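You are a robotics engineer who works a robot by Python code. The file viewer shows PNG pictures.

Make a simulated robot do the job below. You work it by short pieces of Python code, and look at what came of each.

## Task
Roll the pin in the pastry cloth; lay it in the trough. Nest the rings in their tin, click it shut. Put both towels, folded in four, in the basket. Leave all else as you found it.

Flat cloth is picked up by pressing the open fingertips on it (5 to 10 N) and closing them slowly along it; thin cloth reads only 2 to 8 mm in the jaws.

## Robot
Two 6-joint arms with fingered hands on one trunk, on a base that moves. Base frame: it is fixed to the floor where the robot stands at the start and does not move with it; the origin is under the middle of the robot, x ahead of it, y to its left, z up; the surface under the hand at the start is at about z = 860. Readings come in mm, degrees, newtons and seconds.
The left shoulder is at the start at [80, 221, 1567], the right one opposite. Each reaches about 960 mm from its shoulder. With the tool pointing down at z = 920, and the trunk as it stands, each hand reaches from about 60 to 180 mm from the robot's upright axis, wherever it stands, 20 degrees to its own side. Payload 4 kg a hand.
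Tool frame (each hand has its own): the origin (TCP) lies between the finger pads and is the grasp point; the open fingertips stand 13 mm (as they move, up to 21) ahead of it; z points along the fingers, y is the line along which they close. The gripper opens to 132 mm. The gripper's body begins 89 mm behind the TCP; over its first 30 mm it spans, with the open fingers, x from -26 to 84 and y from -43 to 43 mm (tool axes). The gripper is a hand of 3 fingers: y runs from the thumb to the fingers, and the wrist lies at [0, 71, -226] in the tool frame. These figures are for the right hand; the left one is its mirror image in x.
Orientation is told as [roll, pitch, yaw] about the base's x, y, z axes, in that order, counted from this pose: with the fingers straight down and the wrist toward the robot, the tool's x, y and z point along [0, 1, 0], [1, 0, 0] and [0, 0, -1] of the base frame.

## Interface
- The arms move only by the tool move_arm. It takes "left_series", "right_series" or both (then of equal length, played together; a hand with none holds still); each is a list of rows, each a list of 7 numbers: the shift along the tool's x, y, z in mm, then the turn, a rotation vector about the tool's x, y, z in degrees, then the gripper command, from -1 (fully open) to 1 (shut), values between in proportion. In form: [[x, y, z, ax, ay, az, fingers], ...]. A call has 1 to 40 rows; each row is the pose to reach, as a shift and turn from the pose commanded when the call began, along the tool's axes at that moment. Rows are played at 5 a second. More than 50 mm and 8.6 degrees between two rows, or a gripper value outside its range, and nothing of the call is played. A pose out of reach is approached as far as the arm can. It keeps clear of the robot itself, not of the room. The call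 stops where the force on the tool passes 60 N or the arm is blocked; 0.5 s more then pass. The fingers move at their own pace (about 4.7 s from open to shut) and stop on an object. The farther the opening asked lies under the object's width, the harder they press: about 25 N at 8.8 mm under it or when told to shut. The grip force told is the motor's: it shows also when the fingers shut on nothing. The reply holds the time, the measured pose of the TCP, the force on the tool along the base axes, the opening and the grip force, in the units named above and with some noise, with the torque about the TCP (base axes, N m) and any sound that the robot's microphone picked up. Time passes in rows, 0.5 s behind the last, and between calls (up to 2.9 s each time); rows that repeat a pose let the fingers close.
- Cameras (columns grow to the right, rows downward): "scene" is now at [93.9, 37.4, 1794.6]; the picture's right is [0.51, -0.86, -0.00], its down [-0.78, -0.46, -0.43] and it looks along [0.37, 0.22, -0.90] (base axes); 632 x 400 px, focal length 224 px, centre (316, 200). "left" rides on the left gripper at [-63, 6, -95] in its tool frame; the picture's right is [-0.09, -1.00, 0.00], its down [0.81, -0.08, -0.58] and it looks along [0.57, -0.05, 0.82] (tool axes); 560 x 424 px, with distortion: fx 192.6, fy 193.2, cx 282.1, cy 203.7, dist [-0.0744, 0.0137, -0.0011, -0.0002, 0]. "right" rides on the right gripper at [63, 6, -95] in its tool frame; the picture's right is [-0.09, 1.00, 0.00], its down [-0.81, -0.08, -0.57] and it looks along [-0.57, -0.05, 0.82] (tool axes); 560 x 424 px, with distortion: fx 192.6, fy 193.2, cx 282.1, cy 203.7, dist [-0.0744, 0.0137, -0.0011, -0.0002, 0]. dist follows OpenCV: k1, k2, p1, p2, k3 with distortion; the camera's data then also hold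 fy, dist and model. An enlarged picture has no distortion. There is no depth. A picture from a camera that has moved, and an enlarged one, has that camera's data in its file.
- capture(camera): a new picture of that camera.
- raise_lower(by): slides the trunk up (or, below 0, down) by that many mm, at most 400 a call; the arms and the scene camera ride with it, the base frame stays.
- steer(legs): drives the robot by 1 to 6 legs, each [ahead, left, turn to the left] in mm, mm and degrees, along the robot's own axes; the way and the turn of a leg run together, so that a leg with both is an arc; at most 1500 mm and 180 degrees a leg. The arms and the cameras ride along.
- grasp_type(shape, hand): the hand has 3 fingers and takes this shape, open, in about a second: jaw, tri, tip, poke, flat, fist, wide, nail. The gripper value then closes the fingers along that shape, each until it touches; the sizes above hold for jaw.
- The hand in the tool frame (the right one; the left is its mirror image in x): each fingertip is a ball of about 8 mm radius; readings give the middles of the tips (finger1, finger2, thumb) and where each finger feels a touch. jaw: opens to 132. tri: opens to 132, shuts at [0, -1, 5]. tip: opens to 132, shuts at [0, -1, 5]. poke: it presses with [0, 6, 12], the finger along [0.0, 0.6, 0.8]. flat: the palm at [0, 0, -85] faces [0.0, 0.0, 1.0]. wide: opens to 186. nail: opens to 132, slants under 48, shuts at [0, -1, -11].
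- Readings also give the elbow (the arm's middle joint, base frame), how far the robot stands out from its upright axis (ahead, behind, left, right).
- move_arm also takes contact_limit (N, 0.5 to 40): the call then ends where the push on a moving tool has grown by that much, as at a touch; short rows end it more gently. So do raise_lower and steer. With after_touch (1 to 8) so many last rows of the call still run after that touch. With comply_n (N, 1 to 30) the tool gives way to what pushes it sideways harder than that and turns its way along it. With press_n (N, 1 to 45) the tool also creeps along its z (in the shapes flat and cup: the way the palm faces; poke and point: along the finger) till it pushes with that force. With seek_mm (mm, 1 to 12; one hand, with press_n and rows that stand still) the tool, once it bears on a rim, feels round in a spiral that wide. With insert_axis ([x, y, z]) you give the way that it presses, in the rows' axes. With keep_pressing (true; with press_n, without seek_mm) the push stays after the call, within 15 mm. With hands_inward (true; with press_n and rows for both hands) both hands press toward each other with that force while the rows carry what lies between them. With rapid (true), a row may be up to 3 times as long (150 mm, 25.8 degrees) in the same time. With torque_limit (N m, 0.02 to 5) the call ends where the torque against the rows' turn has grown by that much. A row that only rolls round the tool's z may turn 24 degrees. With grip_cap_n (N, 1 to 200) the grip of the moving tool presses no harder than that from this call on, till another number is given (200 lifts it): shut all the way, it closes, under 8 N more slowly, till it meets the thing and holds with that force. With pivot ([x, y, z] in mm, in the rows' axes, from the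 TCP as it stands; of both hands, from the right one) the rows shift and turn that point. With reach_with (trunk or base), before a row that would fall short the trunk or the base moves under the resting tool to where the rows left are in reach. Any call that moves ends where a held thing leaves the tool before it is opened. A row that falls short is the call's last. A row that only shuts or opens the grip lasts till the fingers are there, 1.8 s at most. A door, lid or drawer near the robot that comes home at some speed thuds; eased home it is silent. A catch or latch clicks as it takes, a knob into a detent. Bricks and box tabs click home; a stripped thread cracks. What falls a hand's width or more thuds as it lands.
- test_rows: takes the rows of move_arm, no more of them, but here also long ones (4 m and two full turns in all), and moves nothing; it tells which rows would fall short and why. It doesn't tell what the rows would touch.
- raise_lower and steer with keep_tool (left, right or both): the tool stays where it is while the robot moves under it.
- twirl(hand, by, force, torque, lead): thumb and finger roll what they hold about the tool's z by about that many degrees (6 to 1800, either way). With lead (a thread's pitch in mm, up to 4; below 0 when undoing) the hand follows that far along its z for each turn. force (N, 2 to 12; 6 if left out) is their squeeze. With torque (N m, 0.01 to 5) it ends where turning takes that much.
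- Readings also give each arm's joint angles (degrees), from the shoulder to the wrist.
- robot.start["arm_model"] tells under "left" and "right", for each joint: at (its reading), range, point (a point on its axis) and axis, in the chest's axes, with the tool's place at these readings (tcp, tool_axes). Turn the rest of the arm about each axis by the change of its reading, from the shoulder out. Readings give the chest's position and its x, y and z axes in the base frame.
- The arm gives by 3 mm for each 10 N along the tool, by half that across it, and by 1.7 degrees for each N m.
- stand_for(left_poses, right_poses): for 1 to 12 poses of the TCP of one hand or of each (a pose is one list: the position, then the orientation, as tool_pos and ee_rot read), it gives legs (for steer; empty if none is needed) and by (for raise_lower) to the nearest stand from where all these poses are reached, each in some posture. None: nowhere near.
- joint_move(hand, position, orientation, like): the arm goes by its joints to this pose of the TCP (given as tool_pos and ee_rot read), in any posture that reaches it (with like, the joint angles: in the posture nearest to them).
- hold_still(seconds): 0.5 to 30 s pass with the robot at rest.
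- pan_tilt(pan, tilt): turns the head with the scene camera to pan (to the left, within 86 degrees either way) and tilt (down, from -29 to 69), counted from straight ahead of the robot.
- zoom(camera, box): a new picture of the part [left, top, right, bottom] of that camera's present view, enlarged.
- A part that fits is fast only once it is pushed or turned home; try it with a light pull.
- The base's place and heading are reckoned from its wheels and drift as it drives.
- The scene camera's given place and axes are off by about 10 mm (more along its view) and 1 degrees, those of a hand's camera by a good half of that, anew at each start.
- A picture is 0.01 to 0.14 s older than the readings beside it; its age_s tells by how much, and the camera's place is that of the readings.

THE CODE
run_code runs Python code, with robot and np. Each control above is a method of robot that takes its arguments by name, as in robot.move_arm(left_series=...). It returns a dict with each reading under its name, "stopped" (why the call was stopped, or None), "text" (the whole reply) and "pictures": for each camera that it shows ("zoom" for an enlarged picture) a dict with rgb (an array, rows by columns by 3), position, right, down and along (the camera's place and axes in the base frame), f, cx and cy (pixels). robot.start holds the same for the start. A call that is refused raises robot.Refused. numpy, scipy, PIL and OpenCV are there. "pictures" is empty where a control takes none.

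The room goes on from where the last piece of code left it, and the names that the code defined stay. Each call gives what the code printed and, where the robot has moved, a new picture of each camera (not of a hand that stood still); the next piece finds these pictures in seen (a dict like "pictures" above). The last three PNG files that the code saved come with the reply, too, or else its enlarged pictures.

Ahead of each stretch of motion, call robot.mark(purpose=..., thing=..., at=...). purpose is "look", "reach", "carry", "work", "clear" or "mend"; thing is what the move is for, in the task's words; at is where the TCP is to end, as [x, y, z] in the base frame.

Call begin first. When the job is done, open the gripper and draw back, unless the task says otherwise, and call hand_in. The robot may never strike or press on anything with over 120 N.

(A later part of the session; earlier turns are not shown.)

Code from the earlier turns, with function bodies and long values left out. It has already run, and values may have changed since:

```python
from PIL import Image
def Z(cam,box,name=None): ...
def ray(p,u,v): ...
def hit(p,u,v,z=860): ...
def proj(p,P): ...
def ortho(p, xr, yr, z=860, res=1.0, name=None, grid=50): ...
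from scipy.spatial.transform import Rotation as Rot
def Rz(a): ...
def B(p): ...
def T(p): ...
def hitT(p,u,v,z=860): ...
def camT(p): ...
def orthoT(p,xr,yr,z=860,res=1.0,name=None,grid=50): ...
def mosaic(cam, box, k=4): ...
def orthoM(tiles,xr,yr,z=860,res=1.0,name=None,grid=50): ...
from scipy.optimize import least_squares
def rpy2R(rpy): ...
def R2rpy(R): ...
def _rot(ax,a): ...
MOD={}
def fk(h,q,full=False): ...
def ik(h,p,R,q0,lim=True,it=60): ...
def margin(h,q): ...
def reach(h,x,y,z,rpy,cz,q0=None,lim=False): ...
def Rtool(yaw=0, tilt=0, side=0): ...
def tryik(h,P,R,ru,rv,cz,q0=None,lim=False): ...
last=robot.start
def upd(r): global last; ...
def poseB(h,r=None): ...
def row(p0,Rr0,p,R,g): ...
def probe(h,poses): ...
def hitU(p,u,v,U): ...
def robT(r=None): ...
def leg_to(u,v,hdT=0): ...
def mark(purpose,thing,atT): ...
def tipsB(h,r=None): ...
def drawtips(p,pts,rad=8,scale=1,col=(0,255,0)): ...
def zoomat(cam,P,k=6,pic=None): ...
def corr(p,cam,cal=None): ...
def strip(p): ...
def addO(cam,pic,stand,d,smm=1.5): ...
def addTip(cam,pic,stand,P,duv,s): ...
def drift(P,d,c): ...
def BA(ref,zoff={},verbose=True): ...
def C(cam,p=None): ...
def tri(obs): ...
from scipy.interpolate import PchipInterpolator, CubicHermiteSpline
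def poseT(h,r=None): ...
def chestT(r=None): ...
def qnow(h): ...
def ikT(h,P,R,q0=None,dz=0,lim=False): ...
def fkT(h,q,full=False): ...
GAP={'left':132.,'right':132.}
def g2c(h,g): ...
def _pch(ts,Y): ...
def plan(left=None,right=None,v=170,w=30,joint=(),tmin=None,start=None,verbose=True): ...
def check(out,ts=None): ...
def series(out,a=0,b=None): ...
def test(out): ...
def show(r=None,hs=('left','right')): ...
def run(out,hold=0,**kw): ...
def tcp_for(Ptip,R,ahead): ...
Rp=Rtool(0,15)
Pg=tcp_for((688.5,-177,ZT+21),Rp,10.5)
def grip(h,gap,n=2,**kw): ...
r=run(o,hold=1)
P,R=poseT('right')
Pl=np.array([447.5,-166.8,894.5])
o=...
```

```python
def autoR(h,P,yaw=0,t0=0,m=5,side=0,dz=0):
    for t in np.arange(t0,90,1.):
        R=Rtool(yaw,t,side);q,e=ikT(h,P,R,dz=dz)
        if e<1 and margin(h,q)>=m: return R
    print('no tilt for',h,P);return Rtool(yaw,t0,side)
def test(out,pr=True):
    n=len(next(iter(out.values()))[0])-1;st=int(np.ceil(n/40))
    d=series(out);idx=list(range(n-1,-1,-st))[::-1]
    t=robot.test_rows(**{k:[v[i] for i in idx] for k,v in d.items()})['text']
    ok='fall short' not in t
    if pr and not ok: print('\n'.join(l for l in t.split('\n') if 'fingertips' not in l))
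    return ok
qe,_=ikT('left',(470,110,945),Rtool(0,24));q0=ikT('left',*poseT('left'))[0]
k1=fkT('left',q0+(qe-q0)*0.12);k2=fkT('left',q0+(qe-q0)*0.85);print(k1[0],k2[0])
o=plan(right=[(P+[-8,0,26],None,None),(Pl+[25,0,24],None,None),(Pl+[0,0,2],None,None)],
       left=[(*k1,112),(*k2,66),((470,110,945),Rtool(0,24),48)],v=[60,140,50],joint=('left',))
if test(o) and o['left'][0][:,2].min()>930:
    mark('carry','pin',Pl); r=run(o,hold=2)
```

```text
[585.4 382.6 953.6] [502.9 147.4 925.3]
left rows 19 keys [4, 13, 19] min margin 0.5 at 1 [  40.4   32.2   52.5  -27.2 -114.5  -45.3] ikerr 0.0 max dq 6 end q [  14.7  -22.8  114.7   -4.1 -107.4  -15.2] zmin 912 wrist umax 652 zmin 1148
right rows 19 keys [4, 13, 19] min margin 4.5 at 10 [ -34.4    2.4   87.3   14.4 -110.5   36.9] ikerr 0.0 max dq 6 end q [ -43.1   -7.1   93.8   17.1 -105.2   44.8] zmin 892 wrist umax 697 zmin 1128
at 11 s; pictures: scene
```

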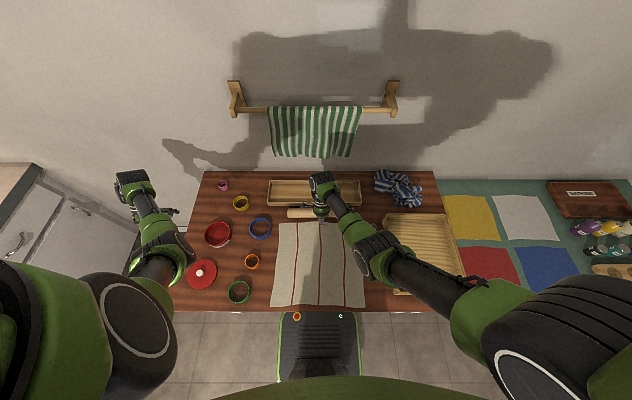

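```python
qe,_=ikT('left',(470,110,985),Rtool(0,42))
k1=fkT('left',q0+(qe-q0)*0.12);k2=fkT('left',q0+(qe-q0)*0.8);print(k1[0],k2[0])
o=plan(right=[(P+[-8,0,26],None,None),(Pl+[25,0,24],None,None),(Pl+[0,0,2],None,None)],
       left=[(*k1,112),(*k2,66),((465,105,965),Rtool(0,32),48)],v=[60,140,50],joint=('left',))
print(o['left'][0][::2])
if test(o) and o['left'][0][:,2].min()>935:
    mark('carry','pin',Pl); r=run(o,hold=2)
```

```text
[582.6 385.  946.3] [507.5 162.9 934.4]
left rows 22 keys [5, 14, 22] min margin 0.6 at 1 [  40.6   32.4   52.3  -27.3 -114.4  -45.4] ikerr 0.0 max dq 7 end q [ 16.1 -28.8 120.8  -2.2 -99.7 -16.1] zmin 902 wrist umax 652 zmin 1137
right rows 22 keys [5, 14, 22] min margin 4.5 at 11 [ -34.5    2.2   87.6   14.5 -110.5   37. ] ikerr 0.0 max dq 6 end q [ -43.1   -7.1   93.8   17.1 -105.2   44.8] zmin 892 wrist umax 697 zmin 1128
[[581.1 423.1 977.2]
 [581.9 415.2 970. ]
 [582.7 396.3 954.4]
 [581.5 369.5 935.9]
 [571.9 318.4 911.2]
 [550.9 254.5 902.2]
 [525.1 197.4 915.6]
 [507.5 162.9 934.4]
 [496.2 142.4 946.3]
 [482.3 123.4 956. ]
 [470.2 110.1 962.6]
 [465.  105.  965. ]]
at 11 s; pictures: scene
```

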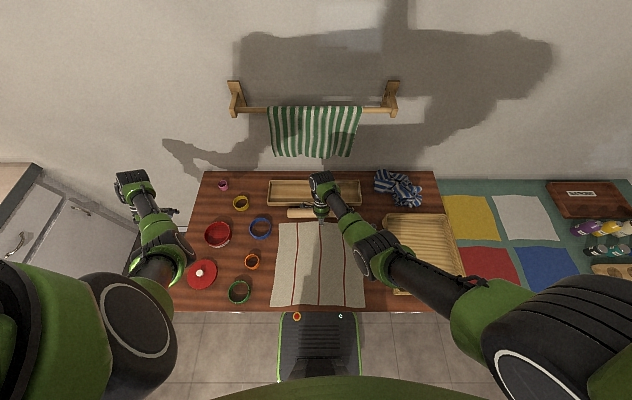

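```python
def freepath(h,P1,R1,zmin=935,n=5,start=None,dz=0,extra=None,mg=4):
    P0,R0_=start or poseT(h)
    qa=ikT(h,P0,R0_)[0]; qb=qa
    from scipy.spatial.transform import Slerp
    sl=Slerp([0,1],Rot.from_matrix([R0_,R1]))
    for s in np.linspace(0,1,7)[1:]: qb,e=ikT(h,P0+(np.array(P1)-P0)*s,sl(s).as_matrix(),qb)
    if e>1: print('freepath: end out of reach',h,e)
    X0=np.linspace(qa,qb,n+1)[1:-1]; rg=MOD[h]['rng']
    zf=np.minimum(zmin,np.minimum(P0[2]+np.arange(n+1)*45,P1[2]+np.arange(n+1)[::-1]*45))
    def res(x):
        Q=np.vstack([qa,x.reshape(-1,6),qb]);F=[fkT(h,q,True) for q in Q];Ps=np.array([f[0] for f in F]);Rs=np.array([f[1] for f in F])
        r=[np.diff(Q,axis=0).ravel()*0.5,np.diff(Ps,axis=0).ravel()*0.35,np.diff(Ps,2,axis=0).ravel()*0.3,np.degrees(Rot.from_matrix(Rs[1:]@Rs[:-1].transpose(0,2,1)).as_rotvec()).ravel()*1.0,
           np.maximum(0,zf-Ps[:,2])[1:-1]*5,np.maximum(0,mg-np.minimum(Q-rg[:,0],rg[:,1]-Q))[1:-1].ravel()*25]
        if extra: r.append(np.concatenate([np.atleast_1d(extra(f)) for f in F[1:-1]]))
        return np.concatenate(r)
    x=least_squares(res,X0.ravel(),max_nfev=40).x.reshape(-1,6)
    return [fkT(h,q) for q in x]+[(np.array(P1,float),R1)]
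def withgap(keys,g0,g1): return [(k[0],k[1],g0+(g1-g0)*(i+1)/len(keys)) for i,k in enumerate(keys)]
def retime(o,n):
    out={}
    for h,(Ps,Rs,G) in o.items():
        from scipy.spatial.transform import Slerp
        m=len(Ps)-1;t=np.linspace(0,m,n+1)
        out[h]=(PchipInterpolator(np.arange(m+1),Ps,axis=0)(t),Slerp(np.arange(m+1),Rot.from_matrix(Rs))(t).as_matrix(),np.interp(t,np.arange(m+1),G))
    return out
def nrows(o): return len(next(iter(o.values()))[0])-1
def both(*os):
    n=max(nrows(o) for o in os);out={}
    for o in os: out.update(retime(o,n))
    return out
kl=withgap(freepath('left',(465,105,950),Rtool(0,25),zmin=950),132,48)
ol=plan(left=kl,joint=True,v=190)
orr=plan(right=[(P+[-8,0,26],None,None),(Pl+[25,0,24],None,None),(Pl+[0,0,2],None,None)],v=[60,140,50])
o=both(ol,orr);print(o['left'][0][::2])
if test(o) and o['left'][0][:,2].min()>935:
    mark('carry','pin',Pl); r=run(o,hold=2)
```

```text
left rows 20 keys [4, 8, 12, 16, 20] min margin 1.0 at 1 [  40.5   30.6   55.1  -27.1 -114.   -45.6] ikerr 0.0 max dq 9 end q [  14.1  -24.4  116.5   -3.7 -106.7  -14.5] zmin 949 wrist umax 652 zmin 1184
right rows 15 keys [3, 11, 15] min margin 4.5 at 8 [ -33.3    4.1   85.4   14.  -110.5   35.7] ikerr 0.0 max dq 6 end q [ -43.1   -7.1   93.8   17.1 -105.2   44.8] zmin 892 wrist umax 697 zmin 1128
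[[581.1 423.1 977.2]
 [577.7 404.8 965.5]
 [564.1 366.4 957.7]
 [552.5 334.  953.5]
 [542.3 303.1 950.9]
 [530.6 270.5 950.1]
 [517.9 237.3 950. ]
 [505.  204.  949.9]
 [492.  170.9 950. ]
 [475.9 129.  949.5]
 [465.  105.  950. ]]
  left T [557.8 348.8 955.2] z-axis [ 21.   7. -98.] F [0.4 1.3 0. ] gap 107.2 grip 0.0 q [  37.7   11.    82.9  -22.9 -111.4  -45.1]
  right T [ 670.  -177.6  917.9] z-axis [ 26.  -1. -97.] F [0.7 0.1 0. ] gap 29.1 grip 0.0 q [ -24.9   21.6   61.9   10.4 -106.3   25.7]
  t 12.8 chest z 1566.7 stopped stopped in row 6 (right hand): the held thing left the tool; the commanded pose is now the measured one {"left joints allow a turn about the tool's z of": [120.0, -10.0], "right joints allow a turn about the tool's z of": [140.0, -200.0], 'stopped in row 6 (right hand)': 'the held thing left the tool; the commanded pose is now the measured one'}
at 13 s; pictures: scene, right, left
```

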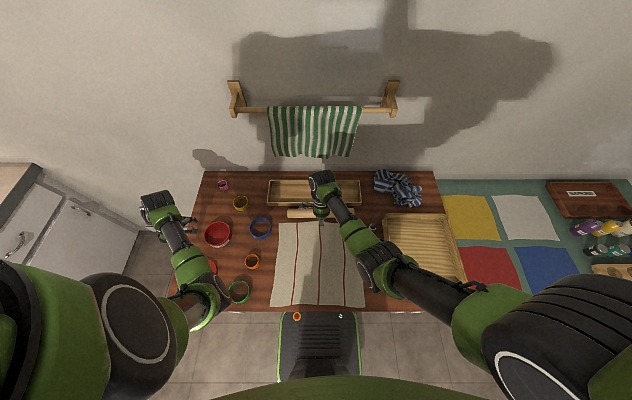

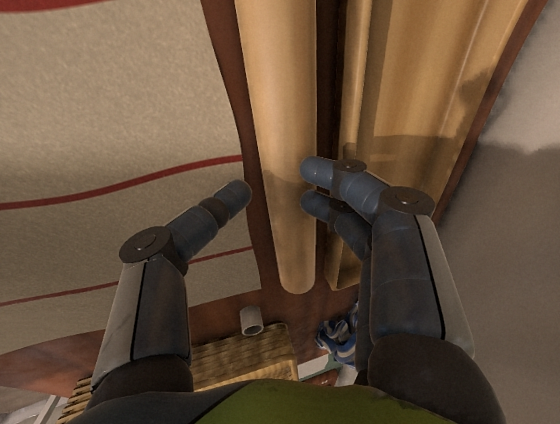

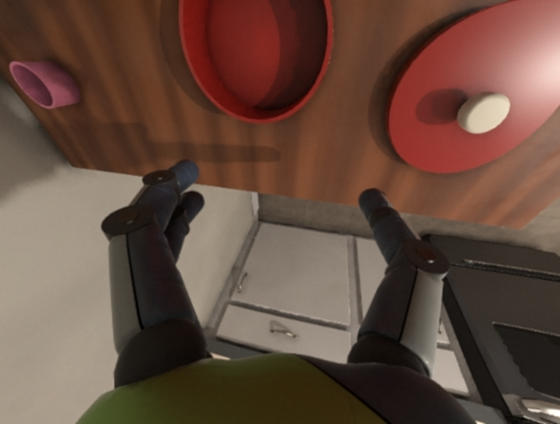

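```python
def sync():
    for h in GAP: GAP[h]=last[h+'_finger_gap']+0.5
sync()
P2={k:dict(v) for k,v in seen.items()}
pr=C('right');print(T(pr['position']))
b=orthoT(pr,(620,780),(-400,-60),z=881,res=0.4,grid=10)
a=orthoT(C('scene',zoomat('scene',B((690,-177,881)),6)),(620,780),(-360,-20),z=881,res=0.4,grid=10)
Image.fromarray(np.vstack([a,b])).save('o1.png')
print(last['right_fingertips'],last['left_fingertips'])
```

```text
[ 652.5 -116.5 1014.6]
[[12.2, 23.9, 4.7], [-11.9, 22.1, 6.0], [-0.3, -24.4, 3.3]] [[-12.3, 62.4, 6.5], [11.9, 62.1, 5.9], [0.3, -61.2, 3.7]]
at 13 s; pictures: o1.png
```

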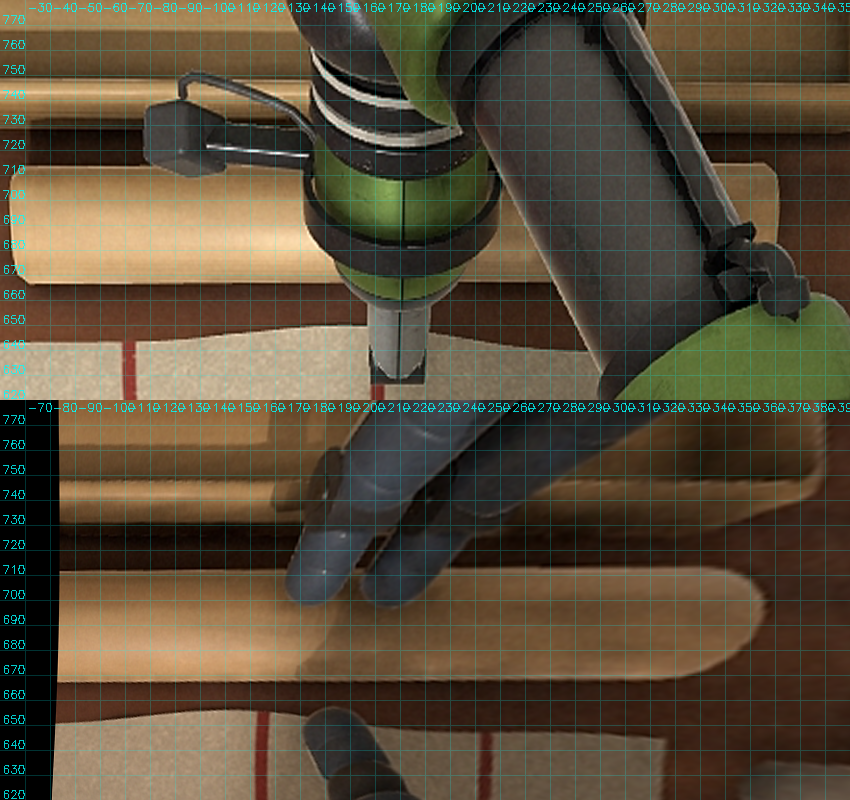

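```python
Rp=Rtool(0,10);Pg=np.array([684,-176,882.])
o=plan(right=[((681,-176,912),Rtool(0,12),54),(Pg,Rp,54)],v=[60,45])
mark('mend','pin',Pg)
r=run(o)
P,R=poseT('right')
o=plan(right=[(Pg+[1,0,-0.5],Rp,42),(None,None,30)],verbose=False)
r=run(o,hold=1);print(r['right_fingertips'])
```

```text
right rows 9 keys [5, 9] min margin 9.3 at 1 [ -24.9   22.8   59.7   10.4 -105.7   25.6] ikerr 0.0 max dq 5 end q [-23.5  33.5  35.3  11.5 -96.7  21.8] zmin 882 wrist umax 714 zmin 1116
  right T [ 684.3 -176.2  882.4] z-axis [ 17.   0. -98.] F [-0.3 -0.2  1. ] gap 53.4 grip 0.0 q [-23.3  31.7  39.   11.7 -98.2  21.9]
  t 15.2 chest z 1566.7 stopped None {"right joints allow a turn about the tool's z of": [150.0, -200.0]}
  right T [ 685.1 -176.1  881.1] z-axis [ 17.  -1. -99.] F [-0.2 -1.   0.7] gap 39.7 grip 24.8 q [-23.5  32.5  37.3  11.3 -97.6  22.1]
  t 16.9 chest z 1566.7 stopped None {'left_mean force': [-0.3, 1.34, 0.04], 'right_mean force': [0.49, -0.5, 1.16], 'right_touch': [[11.9, 22.1, 3.6], [-12.0, 22.3, 3.8], [0.3, -19.5, 2.7]], "right joints allow a turn about the tool's z of": [140.0, -200.0]}
[[12.2, 27.0, 5.9], [-11.5, 27.5, 4.8], [-0.2, -24.6, 3.9]]
at 17 s; pictures: scene, right
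```

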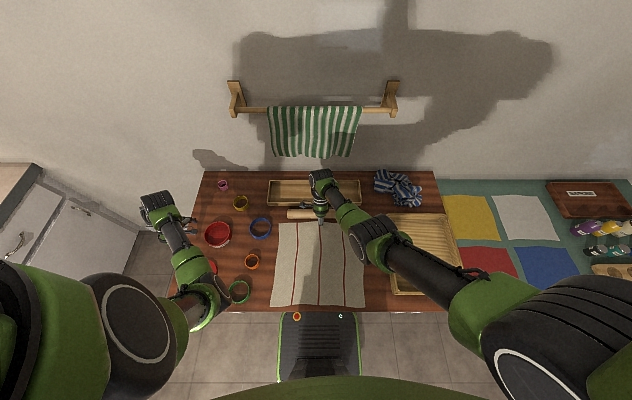

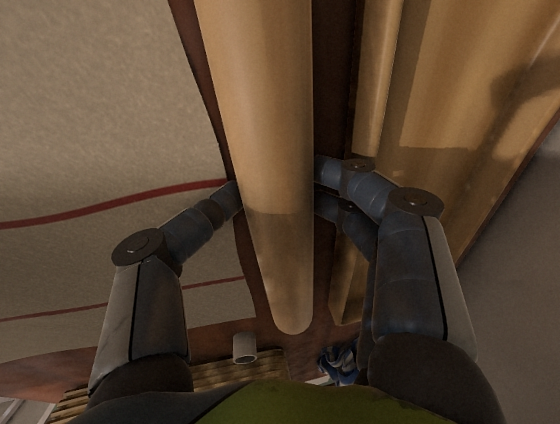

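```python
P,R=poseT('right');Pl=np.array([450.5,-165.5,883.])
kl=withgap(freepath('left',(465,105,950),Rtool(0,25),zmin=950,n=4),GAP['left'],48)
ol=plan(left=kl,joint=True,v=190)
orr=plan(right=[(P+[-8,0,26],Rtool(0,12),None),(Pl+[25,0,24],Rtool(0,14),None),(Pl+[0,0,1],Rtool(0,11),None)],v=[50,140,45])
o=both(ol,orr)
if test(o) and o['left'][0][:,2].min()>935:
    mark('carry','pin',Pl); r=run(o,hold=2)
```

```text
left rows 12 keys [3, 6, 9, 12] min margin 3.9 at 1 [  37.1    9.5   84.3  -22.1 -111.1  -44. ] ikerr 0.0 max dq 5 end q [  14.2  -24.3  116.4   -3.7 -106.7  -14.6] zmin 950 wrist umax 579 zmin 1184
right rows 15 keys [3, 11, 15] min margin 5.3 at 8 [ -32.6    5.6   81.6   14.9 -109.7   34.6] ikerr 0.0 max dq 8 end q [ -40.9   -4.5   88.9   19.2 -106.3   42.6] zmin 881 wrist umax 716 zmin 1116
  left T [464.5 104.2 951.1] z-axis [ 42.   0. -91.] F [-0.1  1.9  0.9] gap 48.6 grip 0.0 q [  13.7  -24.7  117.    -3.8 -106.8  -14.2]
  right T [ 449.9 -166.5  883.6] z-axis [ 19.   0. -98.] F [ 0.6 -0.  -2.7] gap 39.4 grip 25.3 q [ -40.9   -5.1   89.5   19.2 -106.2   42.2]
  t 21.2 chest z 1566.7 stopped None {'left_mean force': [-0.61, 1.43, 0.73], 'right_mean force': [0.5, 0.23, -2.75], 'right_touch': [[11.9, 22.2, 3.2], [-11.7, 22.2, 3.2], [0.5, -20.4, 3.0]], "left joints allow a turn about the tool's z of": [150.0, -60.0], "right joints allow a turn about the tool's z of": [120.0, -30.0]}
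at 21 s; pictures: scene, right, left
```

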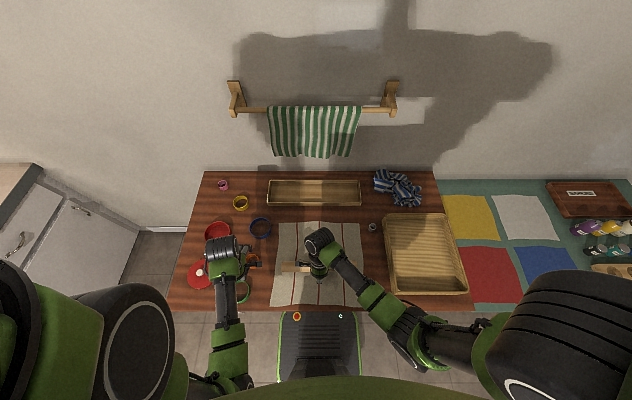

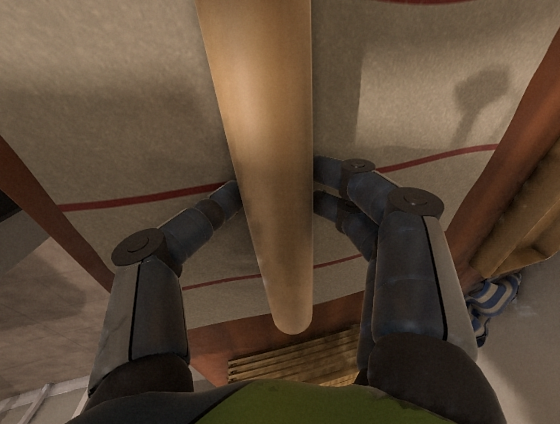

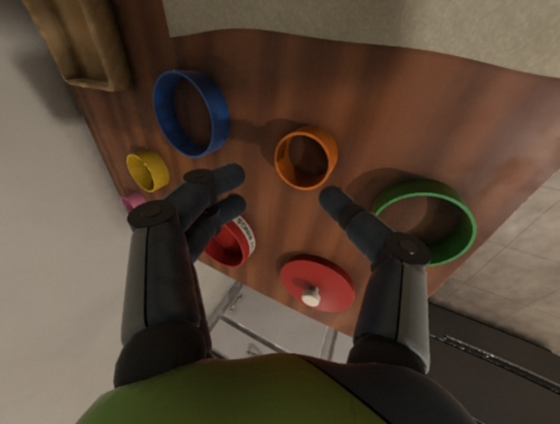

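```python
P3={k:dict(v) for k,v in seen.items()};r3=last
def intool(h,pic,r,u,v,xpl):
    o,d=ray(corr(pic,h),u,v);p,R=poseB(h,r);o=R.T@(o-p);d=R.T@d;return o+d*(xpl-o[0])/d[0]
print('gap40',intool('right',P3['right'],r3,413,200,24),intool('right',P3['right'],r3,357,164,22),intool('right',P3['right'],r3,139,242,12),intool('right',P3['right'],r3,216,211,10))
S=robot.start
print('open',intool('right',S['pictures']['right'],S,445,207,24),intool('right',S['pictures']['right'],S,422,164,22),intool('right',S['pictures']['right'],S,117,252,12))
print('disc edge',intool('right',P3['right'],r3,385,197,24),intool('right',P3['right'],r3,443,207,24), 'base',intool('right',P3['right'],r3,435,380,22),intool('right',P3['right'],r3,135,385,10))
z=Z('right',[60,130,500,424],'z1.png')
```

```text
gap40 [ 24.   47.1 -49.4] [ 22.   40.6 -15.4] [ 12.  -51.9 -47.1] [ 10.  -26.4 -27.4]
open [ 24.   54.2 -54.5] [ 22.   68.5 -20.8] [ 12.  -57.5 -52.2]
disc edge [ 24.   39.2 -46.6] [ 24.   53.9 -54.2] base [ 22.   27.6 -92.1] [ 10.  -28.  -89.3]
at 21 s; pictures: z1.png
```

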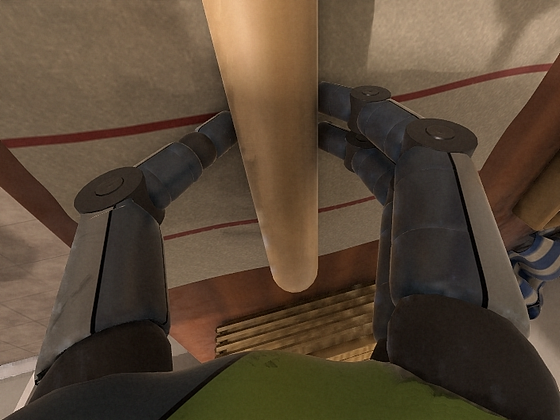

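```python
P,R=poseT('right')
o=plan(right=[(P+[0,0,-5],None,None)],tmin=[0.8],verbose=False)
r=run(o,contact_limit=3)
P,R=poseT('right')
mark('clear','pin',P+[0,0,20])
o=plan(right=[(None,None,40),(None,None,53)],verbose=False)
r=run(o)
r=upd(robot.raise_lower(by=20));show()
```

```text
right T [ 449.6 -165.6  881.5] z-axis [ 19.   0. -98.] F [ 0.3 -1.  -0.3] gap 39.4 grip 24.5 q [ -41.    -4.9   89.    19.2 -105.8   42.2]
  t 22.5 chest z 1566.7 stopped stopped in row 4 (right hand): the force on the tool changed by as much as was asked; the commanded pose now lies on the row's line, as far along as the tool got {'right_touch': [[11.8, 22.1, 4.7], [-12.0, 21.5, 4.0], [-0.3, -20.2, 3.1]], "right joints allow a turn about the tool's z of": [120.0, -40.0], 'stopped in row 4 (right hand)': "the force on the tool changed by as much as was asked; the commanded pose now lies on the row's line, as far along as the tool got"}
  right T [ 450.1 -165.9  881.8] z-axis [ 19.   0. -98.] F [ 0.4 -0.1  0.3] gap 51.8 grip 0.1 q [ -40.9   -4.9   89.    19.2 -105.9   42.1]
  t 24.5 chest z 1566.8 stopped None {'left_mean force': [-0.81, 1.67, 0.88], 'right_mean force': [0.21, -0.19, 0.2], "right joints allow a turn about the tool's z of": [120.0, -40.0]}
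  left T [464.1 103.8 970.7] z-axis [ 42.   0. -91.] F [-0.6  1.3 -0.6] gap 48.6 grip 0.0 q [  13.7  -24.8  117.    -3.7 -106.7  -14.1]
  right T [ 450.  -166.1  901.5] z-axis [ 19.   0. -98.] F [0.3 0.6 0.2] gap 53.1 grip 0.0 q [ -40.9   -4.9   89.    19.1 -105.9   42.1]
  t 25.6 chest z 1586.6 stopped None {}
at 26 s; pictures: scene, right, left
```

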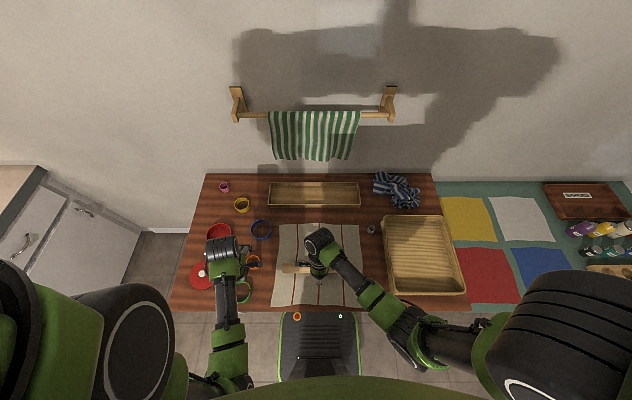

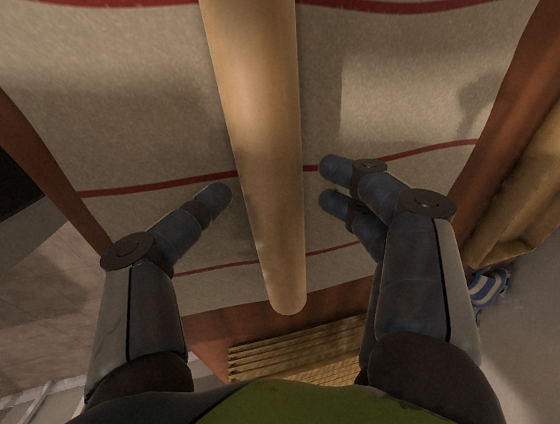

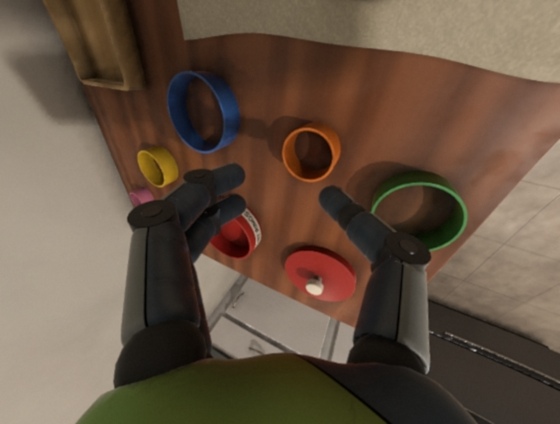

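```python
P4={k:dict(v) for k,v in seen.items()};r4=last
ZT=860.5
Rv=Rtool(0,1.5)
PL=np.array([353,-32,878.]);PR=np.array([350,-295,878.])
o=plan(right=[((443,-178,926),Rtool(0,13),53),((365,-280,915),Rtool(0,8),52),(PR,Rv,52)],
       left=[((435,65,950),Rtool(0,18),50),((368,-20,915),Rtool(0,8),52),(PL,Rv,52)],v=[90,150,60])
if test(o):
    mark('reach','pastry cloth',PR); r=run(o)
    a=orthoT(C('right'),(260,520),(-400,-150),z=862,res=0.5,grid=20);b=orthoT(C('left'),(260,520),(-150,100),z=862,res=0.5,grid=20)
    Image.fromarray(np.hstack([b,a])).save('o1.png')
```

```text
left rows 12 keys [3, 8, 12] min margin 2.8 at 6 [ -12.2  -26.6  111.1    6.4 -112.2   13.4] ikerr 0.0 max dq 6 end q [ -21.9  -21.8   97.8   14.7 -111.8   23.2] zmin 878 wrist umax 434 zmin 1105
right rows 12 keys [3, 8, 12] min margin 3.8 at 11 [ -26.3  -21.6   98.7   16.8 -111.2   27.4] ikerr 0.0 max dq 4 end q [ -25.8  -21.2   97.4   16.8 -111.1   26.8] zmin 878 wrist umax 476 zmin 1105
  left T [352.8 -32.1 878.6] z-axis [   3.    0. -100.] F [0.4 1.1 0.8] gap 51.8 grip 0.1 q [ -22.8  -22.3   98.4   15.  -111.3   24.4]
  right T [ 349.8 -295.   878.3] z-axis [   3.   -0. -100.] F [-0.1  0.4  0.6] gap 52.2 grip 0.1 q [ -25.9  -21.8   98.    16.7 -110.8   26.8]
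  t 28.6 chest z 1586.6 stopped None {"left joints allow a turn about the tool's z of": [200.0, -130.0], "right joints allow a turn about the tool's z of": [130.0, -200.0]}
at 29 s; pictures: scene, right, left, o1.png
```

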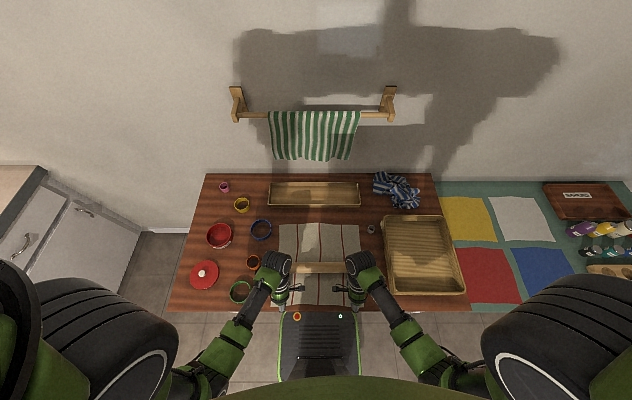

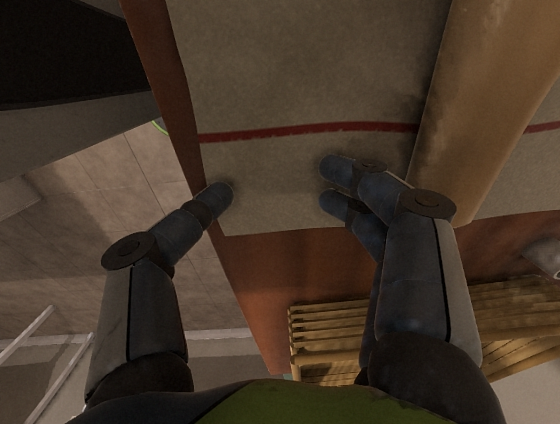

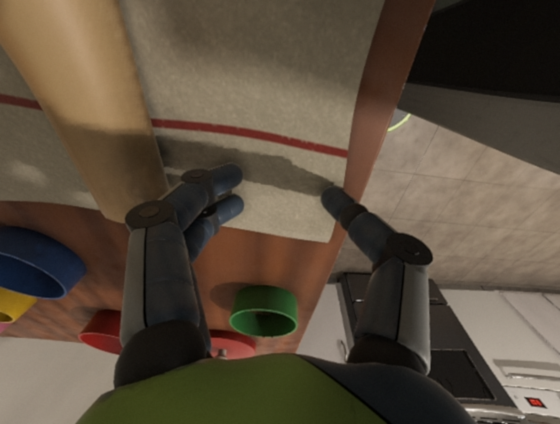

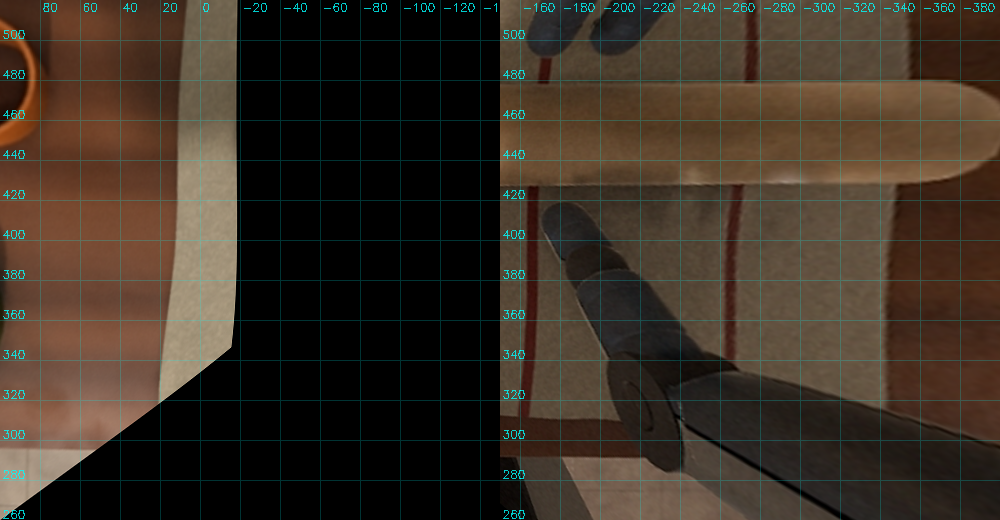

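```python
P5={k:dict(v) for k,v in seen.items()};r5=last
def pinch(hs,g0=None,fix=0.5,press=7,still=6,step=5,end=4,dz=2.0):
    # fix: +0.5 fingers stay put, -0.5 thumb stays put, 0 both close
    d={}
    gs={h:(GAP[h] if g0 is None else g0) for h in hs};n=int(np.ceil(max(gs.values())/step))
    for h in hs:
        g=gs[h];f=fix[h] if isinstance(fix,dict) else fix
        rows=[[0,0,dz,0,0,0,g2c(h,g)]]*still
        for i in range(1,n+1):
            gi=g*(1-i/n);rows.append([0,float(f*(g-max(gi,3))),dz,0,0,0,g2c(h,gi)])
        rows+=[rows[-1]]*end;d[h+'_series']=rows;GAP[h]=0.
    r=upd(robot.move_arm(**d,press_n=press));show(r,hs)
    for h in hs: print(h,r[h+'_fingertips'])
    return r
mark('work','pastry cloth',PR+[25,0,-4])
r=pinch(('left','right'))
```

```text
left T [376.7 -32.1 870.5] z-axis [   3.    0. -100.] F [-1.3  0.3  8. ] gap 5.1 grip 24.8 q [ -20.4  -18.5   94.2   13.6 -111.8   21.8]
  right T [ 373.9 -294.7  870.2] z-axis [   3.   -0. -100.] F [-1.1 -0.6  7.1] gap 5.4 grip 25.3 q [ -23.4  -18.1   93.9   15.2 -111.1   24.3]
  t 33.3 chest z 1586.8 stopped None {'left_mean force': [-0.97, -0.31, 7.14], 'right_mean force': [-0.9, -1.02, 7.22], "left joints allow a turn about the tool's z of": [190.0, -140.0], "right joints allow a turn about the tool's z of": [130.0, -200.0]}
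left [[-12.1, 1.5, 1.5], [12.6, 2.1, 0.4], [0.1, 0.2, -1.9]]
right [[11.6, 2.0, 0.5], [-12.2, 2.1, 1.2], [-0.3, 0.3, -2.0]]
at 33 s; pictures: scene, right, left
```

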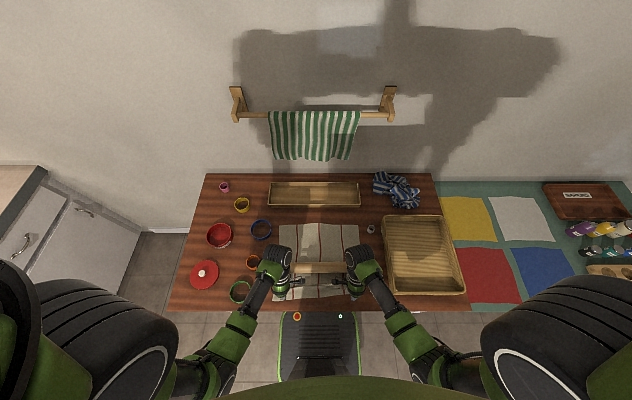

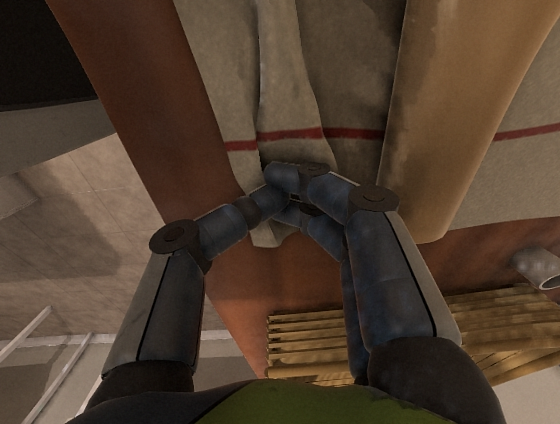

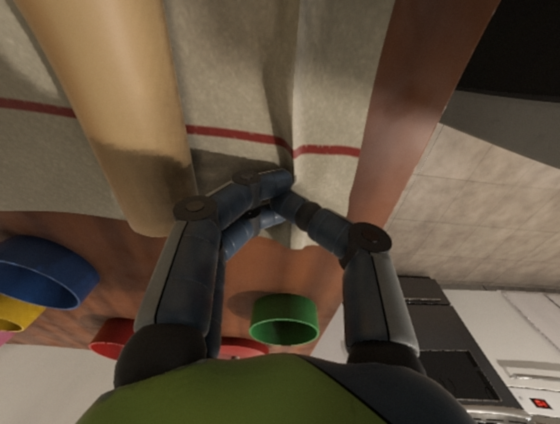

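```python
z=Z('right',[170,80,420,270],'z1.png');z=Z('left',[150,90,400,280],'z2.png')
def cap(cam): return corr(robot.capture(camera=cam)['pictures'][cam],cam)
def top(xr,yr,z=862,res=0.6,name='o1.png',grid=20,k=5):
    pic=robot.capture(camera='scene')['pictures']['scene']
    uv=proj(corr(pic,'scene'),[B((x,y,z)) for x in xr for y in yr]);lo=np.maximum(uv.min(0)-2,0);hi=np.minimum(uv.max(0)+2,[632,400])
    ts=[corr(t,'scene') for t in mosaic('scene',[float(lo[0]),float(lo[1]),float(hi[0]),float(hi[1])],k)]
    orthoM(ts,xr,yr,z,res,name,grid);return ts
ts=top((270,700),(-440,100));
```

```text
at 33 s; pictures: z1.png, z2.png, o1.png
```

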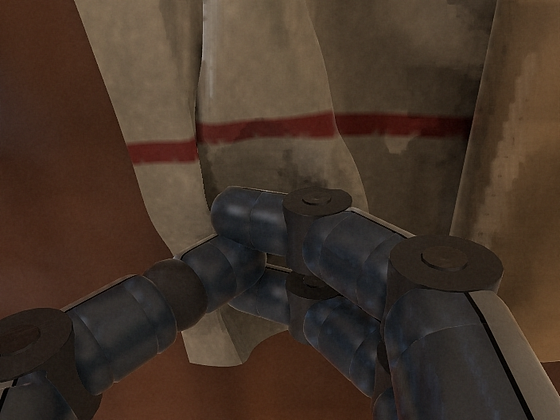

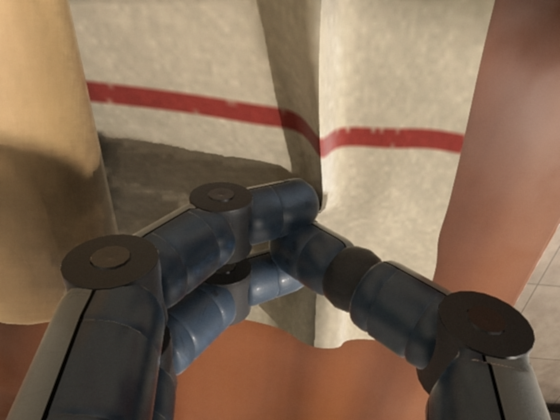

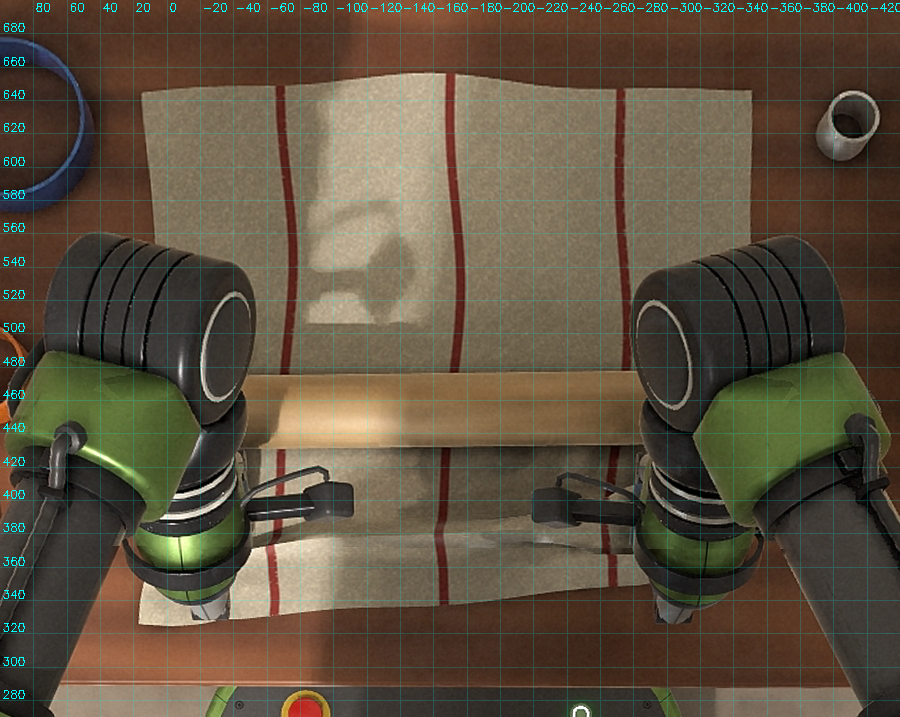

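```python
PL,_=poseT('left');PR,_=poseT('right')
def pair(u,h,tilt,gap=None,dv=0,vl=-32,vr=-295):
    return ((u,vl+dv,ZT+h),Rtool(0,tilt),gap),((u,vr-dv,ZT+h),Rtool(0,tilt),gap)
def run2(keys,v=60,hold=0,**kw):
    o=plan(left=[k[0] for k in keys],right=[k[1] for k in keys],v=v)
    if test(o): return run(o,hold,**kw)
mark('work','pastry cloth',(400,-295,ZT+52))
r=run2([pair(380,28,3),pair(400,52,8)],v=45)
print(r['left_fingertips'],r['right_fingertips'])
```

```text
left rows 7 keys [3, 7] min margin 1.2 at 4 [ -19.9  -19.9   99.9   12.8 -113.8   21.6] ikerr 0.0 max dq 2 end q [ -19.8  -20.6  103.8   11.5 -113.4   21.7] zmin 870 wrist umax 441 zmin 1098
right rows 7 keys [3, 7] min margin 1.5 at 4 [ -23.4  -18.7   99.1   14.5 -113.5   25. ] ikerr 0.0 max dq 2 end q [ -23.4  -19.5  103.1   13.1 -113.1   25.2] zmin 870 wrist umax 439 zmin 1098
  left T [384.3 -32.2 891.8] z-axis [   7.   -0. -100.] F [-0.1  0.7 -0.6] gap 0.0 grip 3.3 q [ -20.3  -20.1   99.6   13.2 -113.2   22.1]
  right T [ 384.2 -295.7  892. ] z-axis [   6.   -0. -100.] F [-0.3 -0.5 -0.3] gap 0.0 grip 8.7 q [ -23.   -19.    98.8   14.6 -113.4   24.7]
  t 34.7 chest z 1586.6 stopped stopped in row 4 (right hand): the held thing left the tool; the commanded pose is now the measured one {"left joints allow a turn about the tool's z of": [10.0, -140.0], "right joints allow a turn about the tool's z of": [130.0, -10.0], 'stopped in row 4 (right hand)': 'the held thing left the tool; the commanded pose is now the measured one'}
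[[-12.4, 3.8, 5.0], [11.9, 4.5, 3.6], [-0.5, -3.9, 3.2]] [[12.1, 3.9, 6.0], [-11.5, 4.2, 4.7], [0.1, -6.4, 2.9]]
at 35 s; pictures: scene, right, left
```

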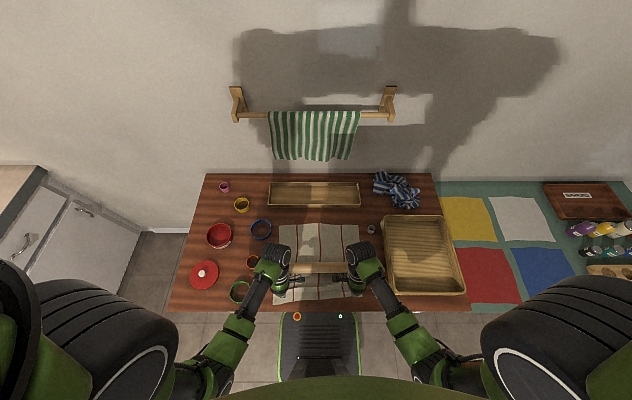

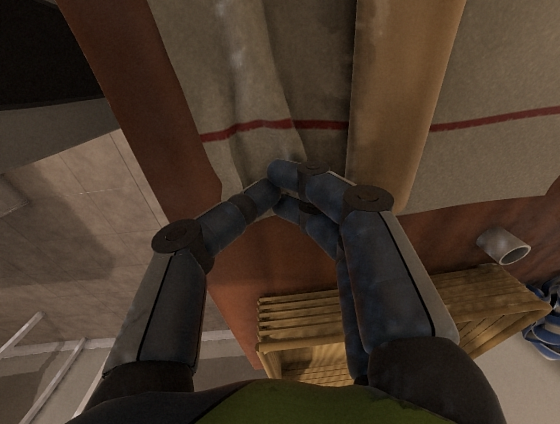

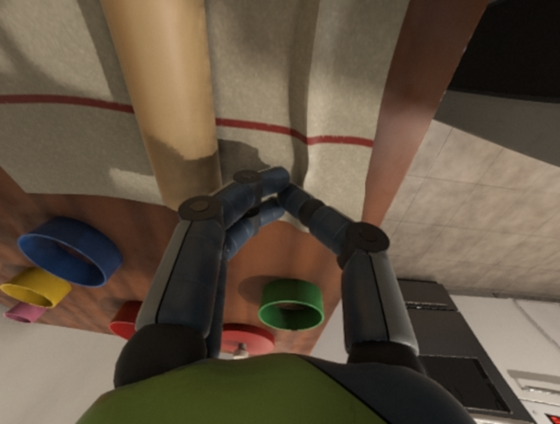

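```python
z=Z('right',[150,40,420,245],'z1.png');z=Z('left',[170,50,430,245],'z2.png')
ts=top((270,700),(-440,100));
```

```text
at 35 s; pictures: z1.png, z2.png, o1.png
```

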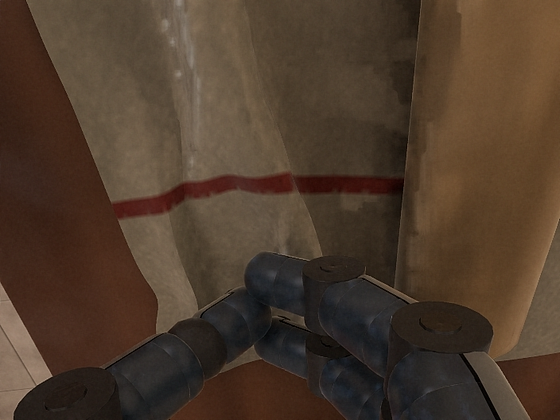

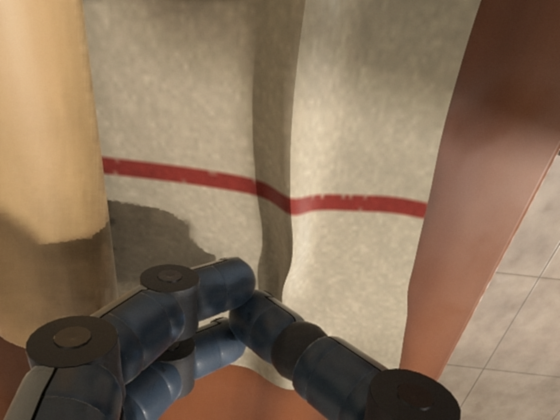

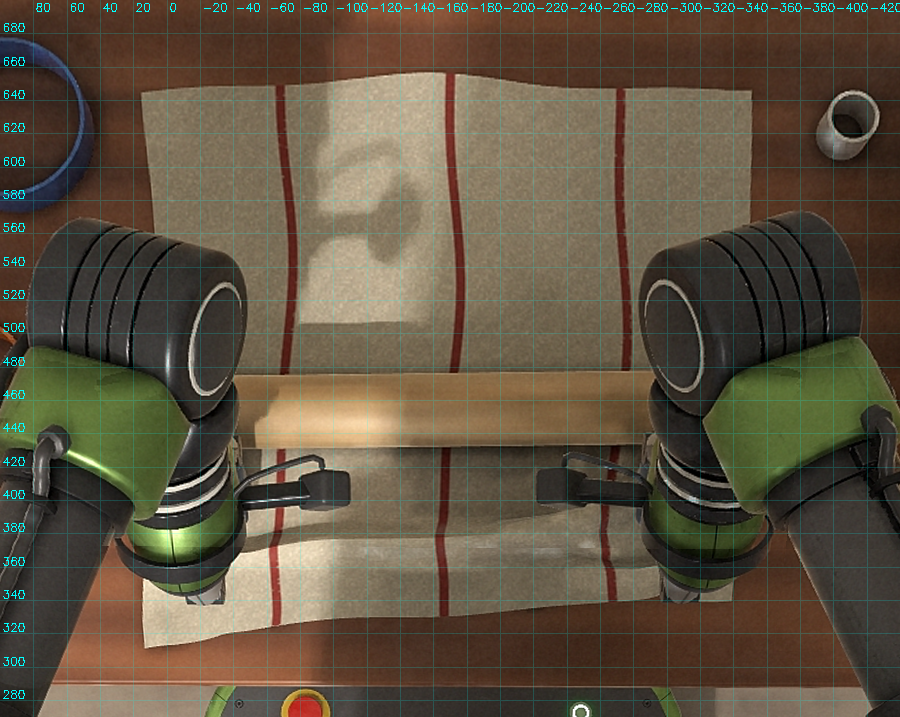

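```python
sync()
o=plan(left=[((370,-34,893),Rtool(0,6),60),((368,-34,877),Rv,68)],right=[((378,-293,893),Rtool(0,6),46),((380,-293,877),Rv,50)],v=50)
mark('mend','pastry cloth',(380,-293,874))
r=run(o)
def squeeze(hs,g1,fix=0,press=8,still=0,step=4,end=2,dz=0,**kw):
    d={};n=int(np.ceil(max(GAP[h]-g1 for h in hs)/step))
    for h in hs:
        g=GAP[h];f=fix[h] if isinstance(fix,dict) else fix
        rows=[[0,0,dz,0,0,0,g2c(h,g)]]*still
        for i in range(1,n+1):
            gi=g+(g1-g)*i/n;rows.append([0,float(f*(g-gi)),dz,0,0,0,g2c(h,gi)])
        rows+=[rows[-1]]*end;d[h+'_series']=rows;GAP[h]=float(g1)
    if press: kw['press_n']=press
    r=upd(robot.move_arm(**d,**kw));show(r,hs)
    for h in hs: print(h,r[h+'_fingertips'])
    return r
r=squeeze(('left','right'),22,fix=dict(left=0.2,right=0.05),still=5,dz=2,keep_pressing=True)
z=Z('right',[150,60,420,265],'z1.png');z=Z('left',[160,60,430,265],'z2.png')
```

```text
left rows 14 keys [12, 14] min margin 1.6 at 1 [ -19.7  -19.7   99.1   13.  -113.4   21.4] ikerr 0.0 max dq 3 end q [ -20.9  -19.6   96.    14.1 -112.5   22.2] zmin 877 wrist umax 439 zmin 1104
right rows 14 keys [12, 14] min margin 1.5 at 1 [ -23.1  -18.5   98.3   14.6 -113.5   24.8] ikerr 0.0 max dq 3 end q [ -23.3  -17.    94.1   15.3 -112.7   24.5] zmin 877 wrist umax 445 zmin 1104
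  left T [368.6 -33.7 877.3] z-axis [   3.   -0. -100.] F [-0.5  0.9  0.7] gap 67.2 grip 0.0 q [ -21.3  -20.    96.6   14.4 -112.3   22.7]
  right T [ 380.  -292.8  877.9] z-axis [   2.   -0. -100.] F [ 0.3 -0.3  0.8] gap 49.3 grip 0.1 q [ -23.2  -17.5   94.8   15.4 -112.9   24.6]
  t 39.0 chest z 1586.6 stopped None {"left joints allow a turn about the tool's z of": [200.0, -130.0], "right joints allow a turn about the tool's z of": [130.0, -20.0]}
  left T [370.5 -34.1 875. ] z-axis [   1.   -0. -100.] F [1.2 0.4 5.1] gap 56.6 grip 0.1 q [ -20.9  -19.2   95.5   14.5 -112.9   22.3]
  right T [ 380.2 -292.7  874.9] z-axis [   1.   -0. -100.] F [0.3 0.2 2.8] gap 42.6 grip 0.1 q [ -23.2  -17.    93.8   15.5 -113.    24.5]
  t 42.0 chest z 1586.5 stopped stopped in row 8 (left hand): the held thing left the tool; the commanded pose is now the measured one {"left joints allow a turn about the tool's z of": [190.0, -130.0], "right joints allow a turn about the tool's z of": [130.0, -20.0], 'stopped in row 8 (left hand)': 'the held thing left the tool; the commanded pose is now the measured one'}
left [[-12.0, 36.5, 5.5], [12.6, 35.1, 6.5], [0.3, -37.7, 4.0]]
right [[12.0, 29.3, 4.5], [-12.0, 28.4, 5.1], [-0.1, -30.7, 3.6]]
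at 42 s; pictures: scene, right, left, z1.png, z2.png
```

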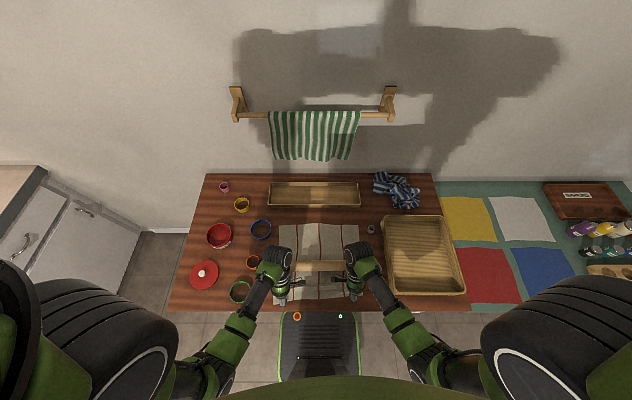

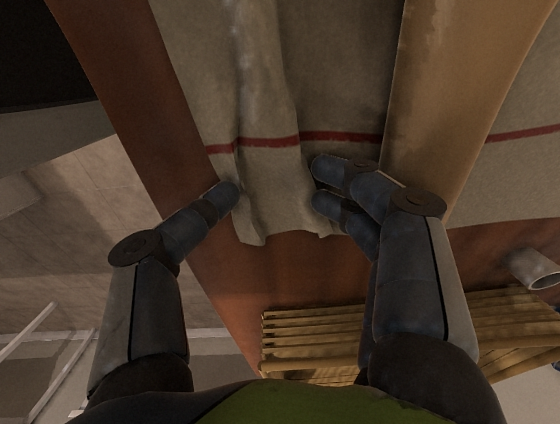

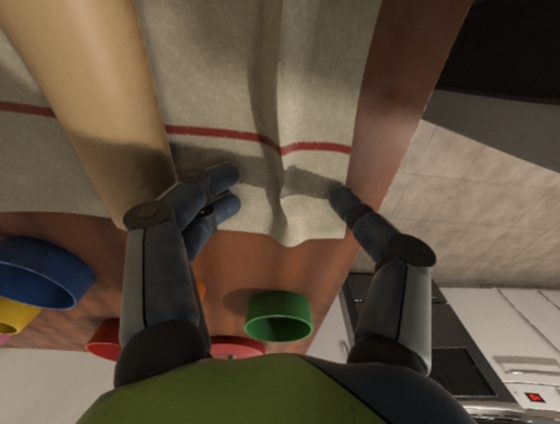

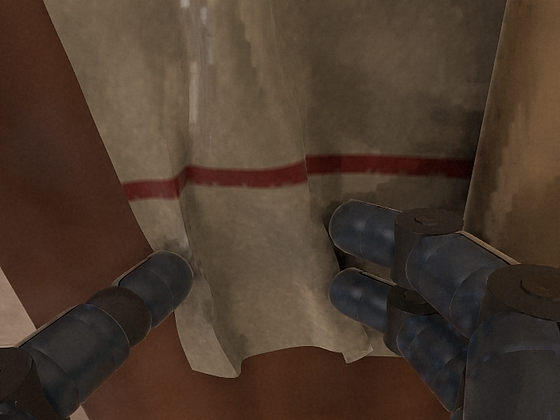

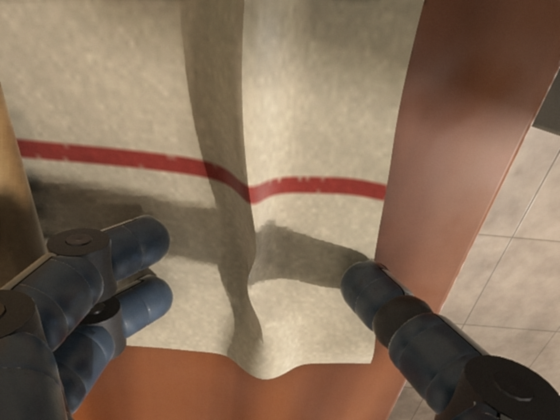

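```python
sync()
r=squeeze(('left','right'),20,fix=dict(left=0.2,right=0.05),still=4,keep_pressing=True)
z=Z('right',[150,60,420,265],'z1.png');z=Z('left',[160,60,430,265],'z2.png')
```

```text
left T [373.5 -34.  874.4] z-axis [   2.   -0. -100.] F [0.6 1.  7.7] gap 38.1 grip 0.0 q [ -20.7  -18.9   95.1   14.2 -112.6   22. ]
  right T [ 379.9 -293.   874.2] z-axis [   1.   -0. -100.] F [ 0.5 -0.2  0.4] gap 21.8 grip 10.3 q [ -23.1  -16.9   93.5   15.4 -112.9   24.4]
  t 46.3 chest z 1586.6 stopped stopped in row 9 (left hand): the held thing left the tool; the commanded pose is now the measured one {"left joints allow a turn about the tool's z of": [190.0, -140.0], "right joints allow a turn about the tool's z of": [130.0, -10.0], 'stopped in row 9 (left hand)': 'the held thing left the tool; the commanded pose is now the measured one'}
left [[-12.2, 27.8, 4.3], [11.3, 26.9, 5.7], [-0.1, -26.4, 2.9]]
right [[12.2, 15.8, 3.4], [-12.7, 13.8, 4.1], [0.0, -11.7, -0.2]]
at 47 s; pictures: scene, right, left, z1.png, z2.png
```

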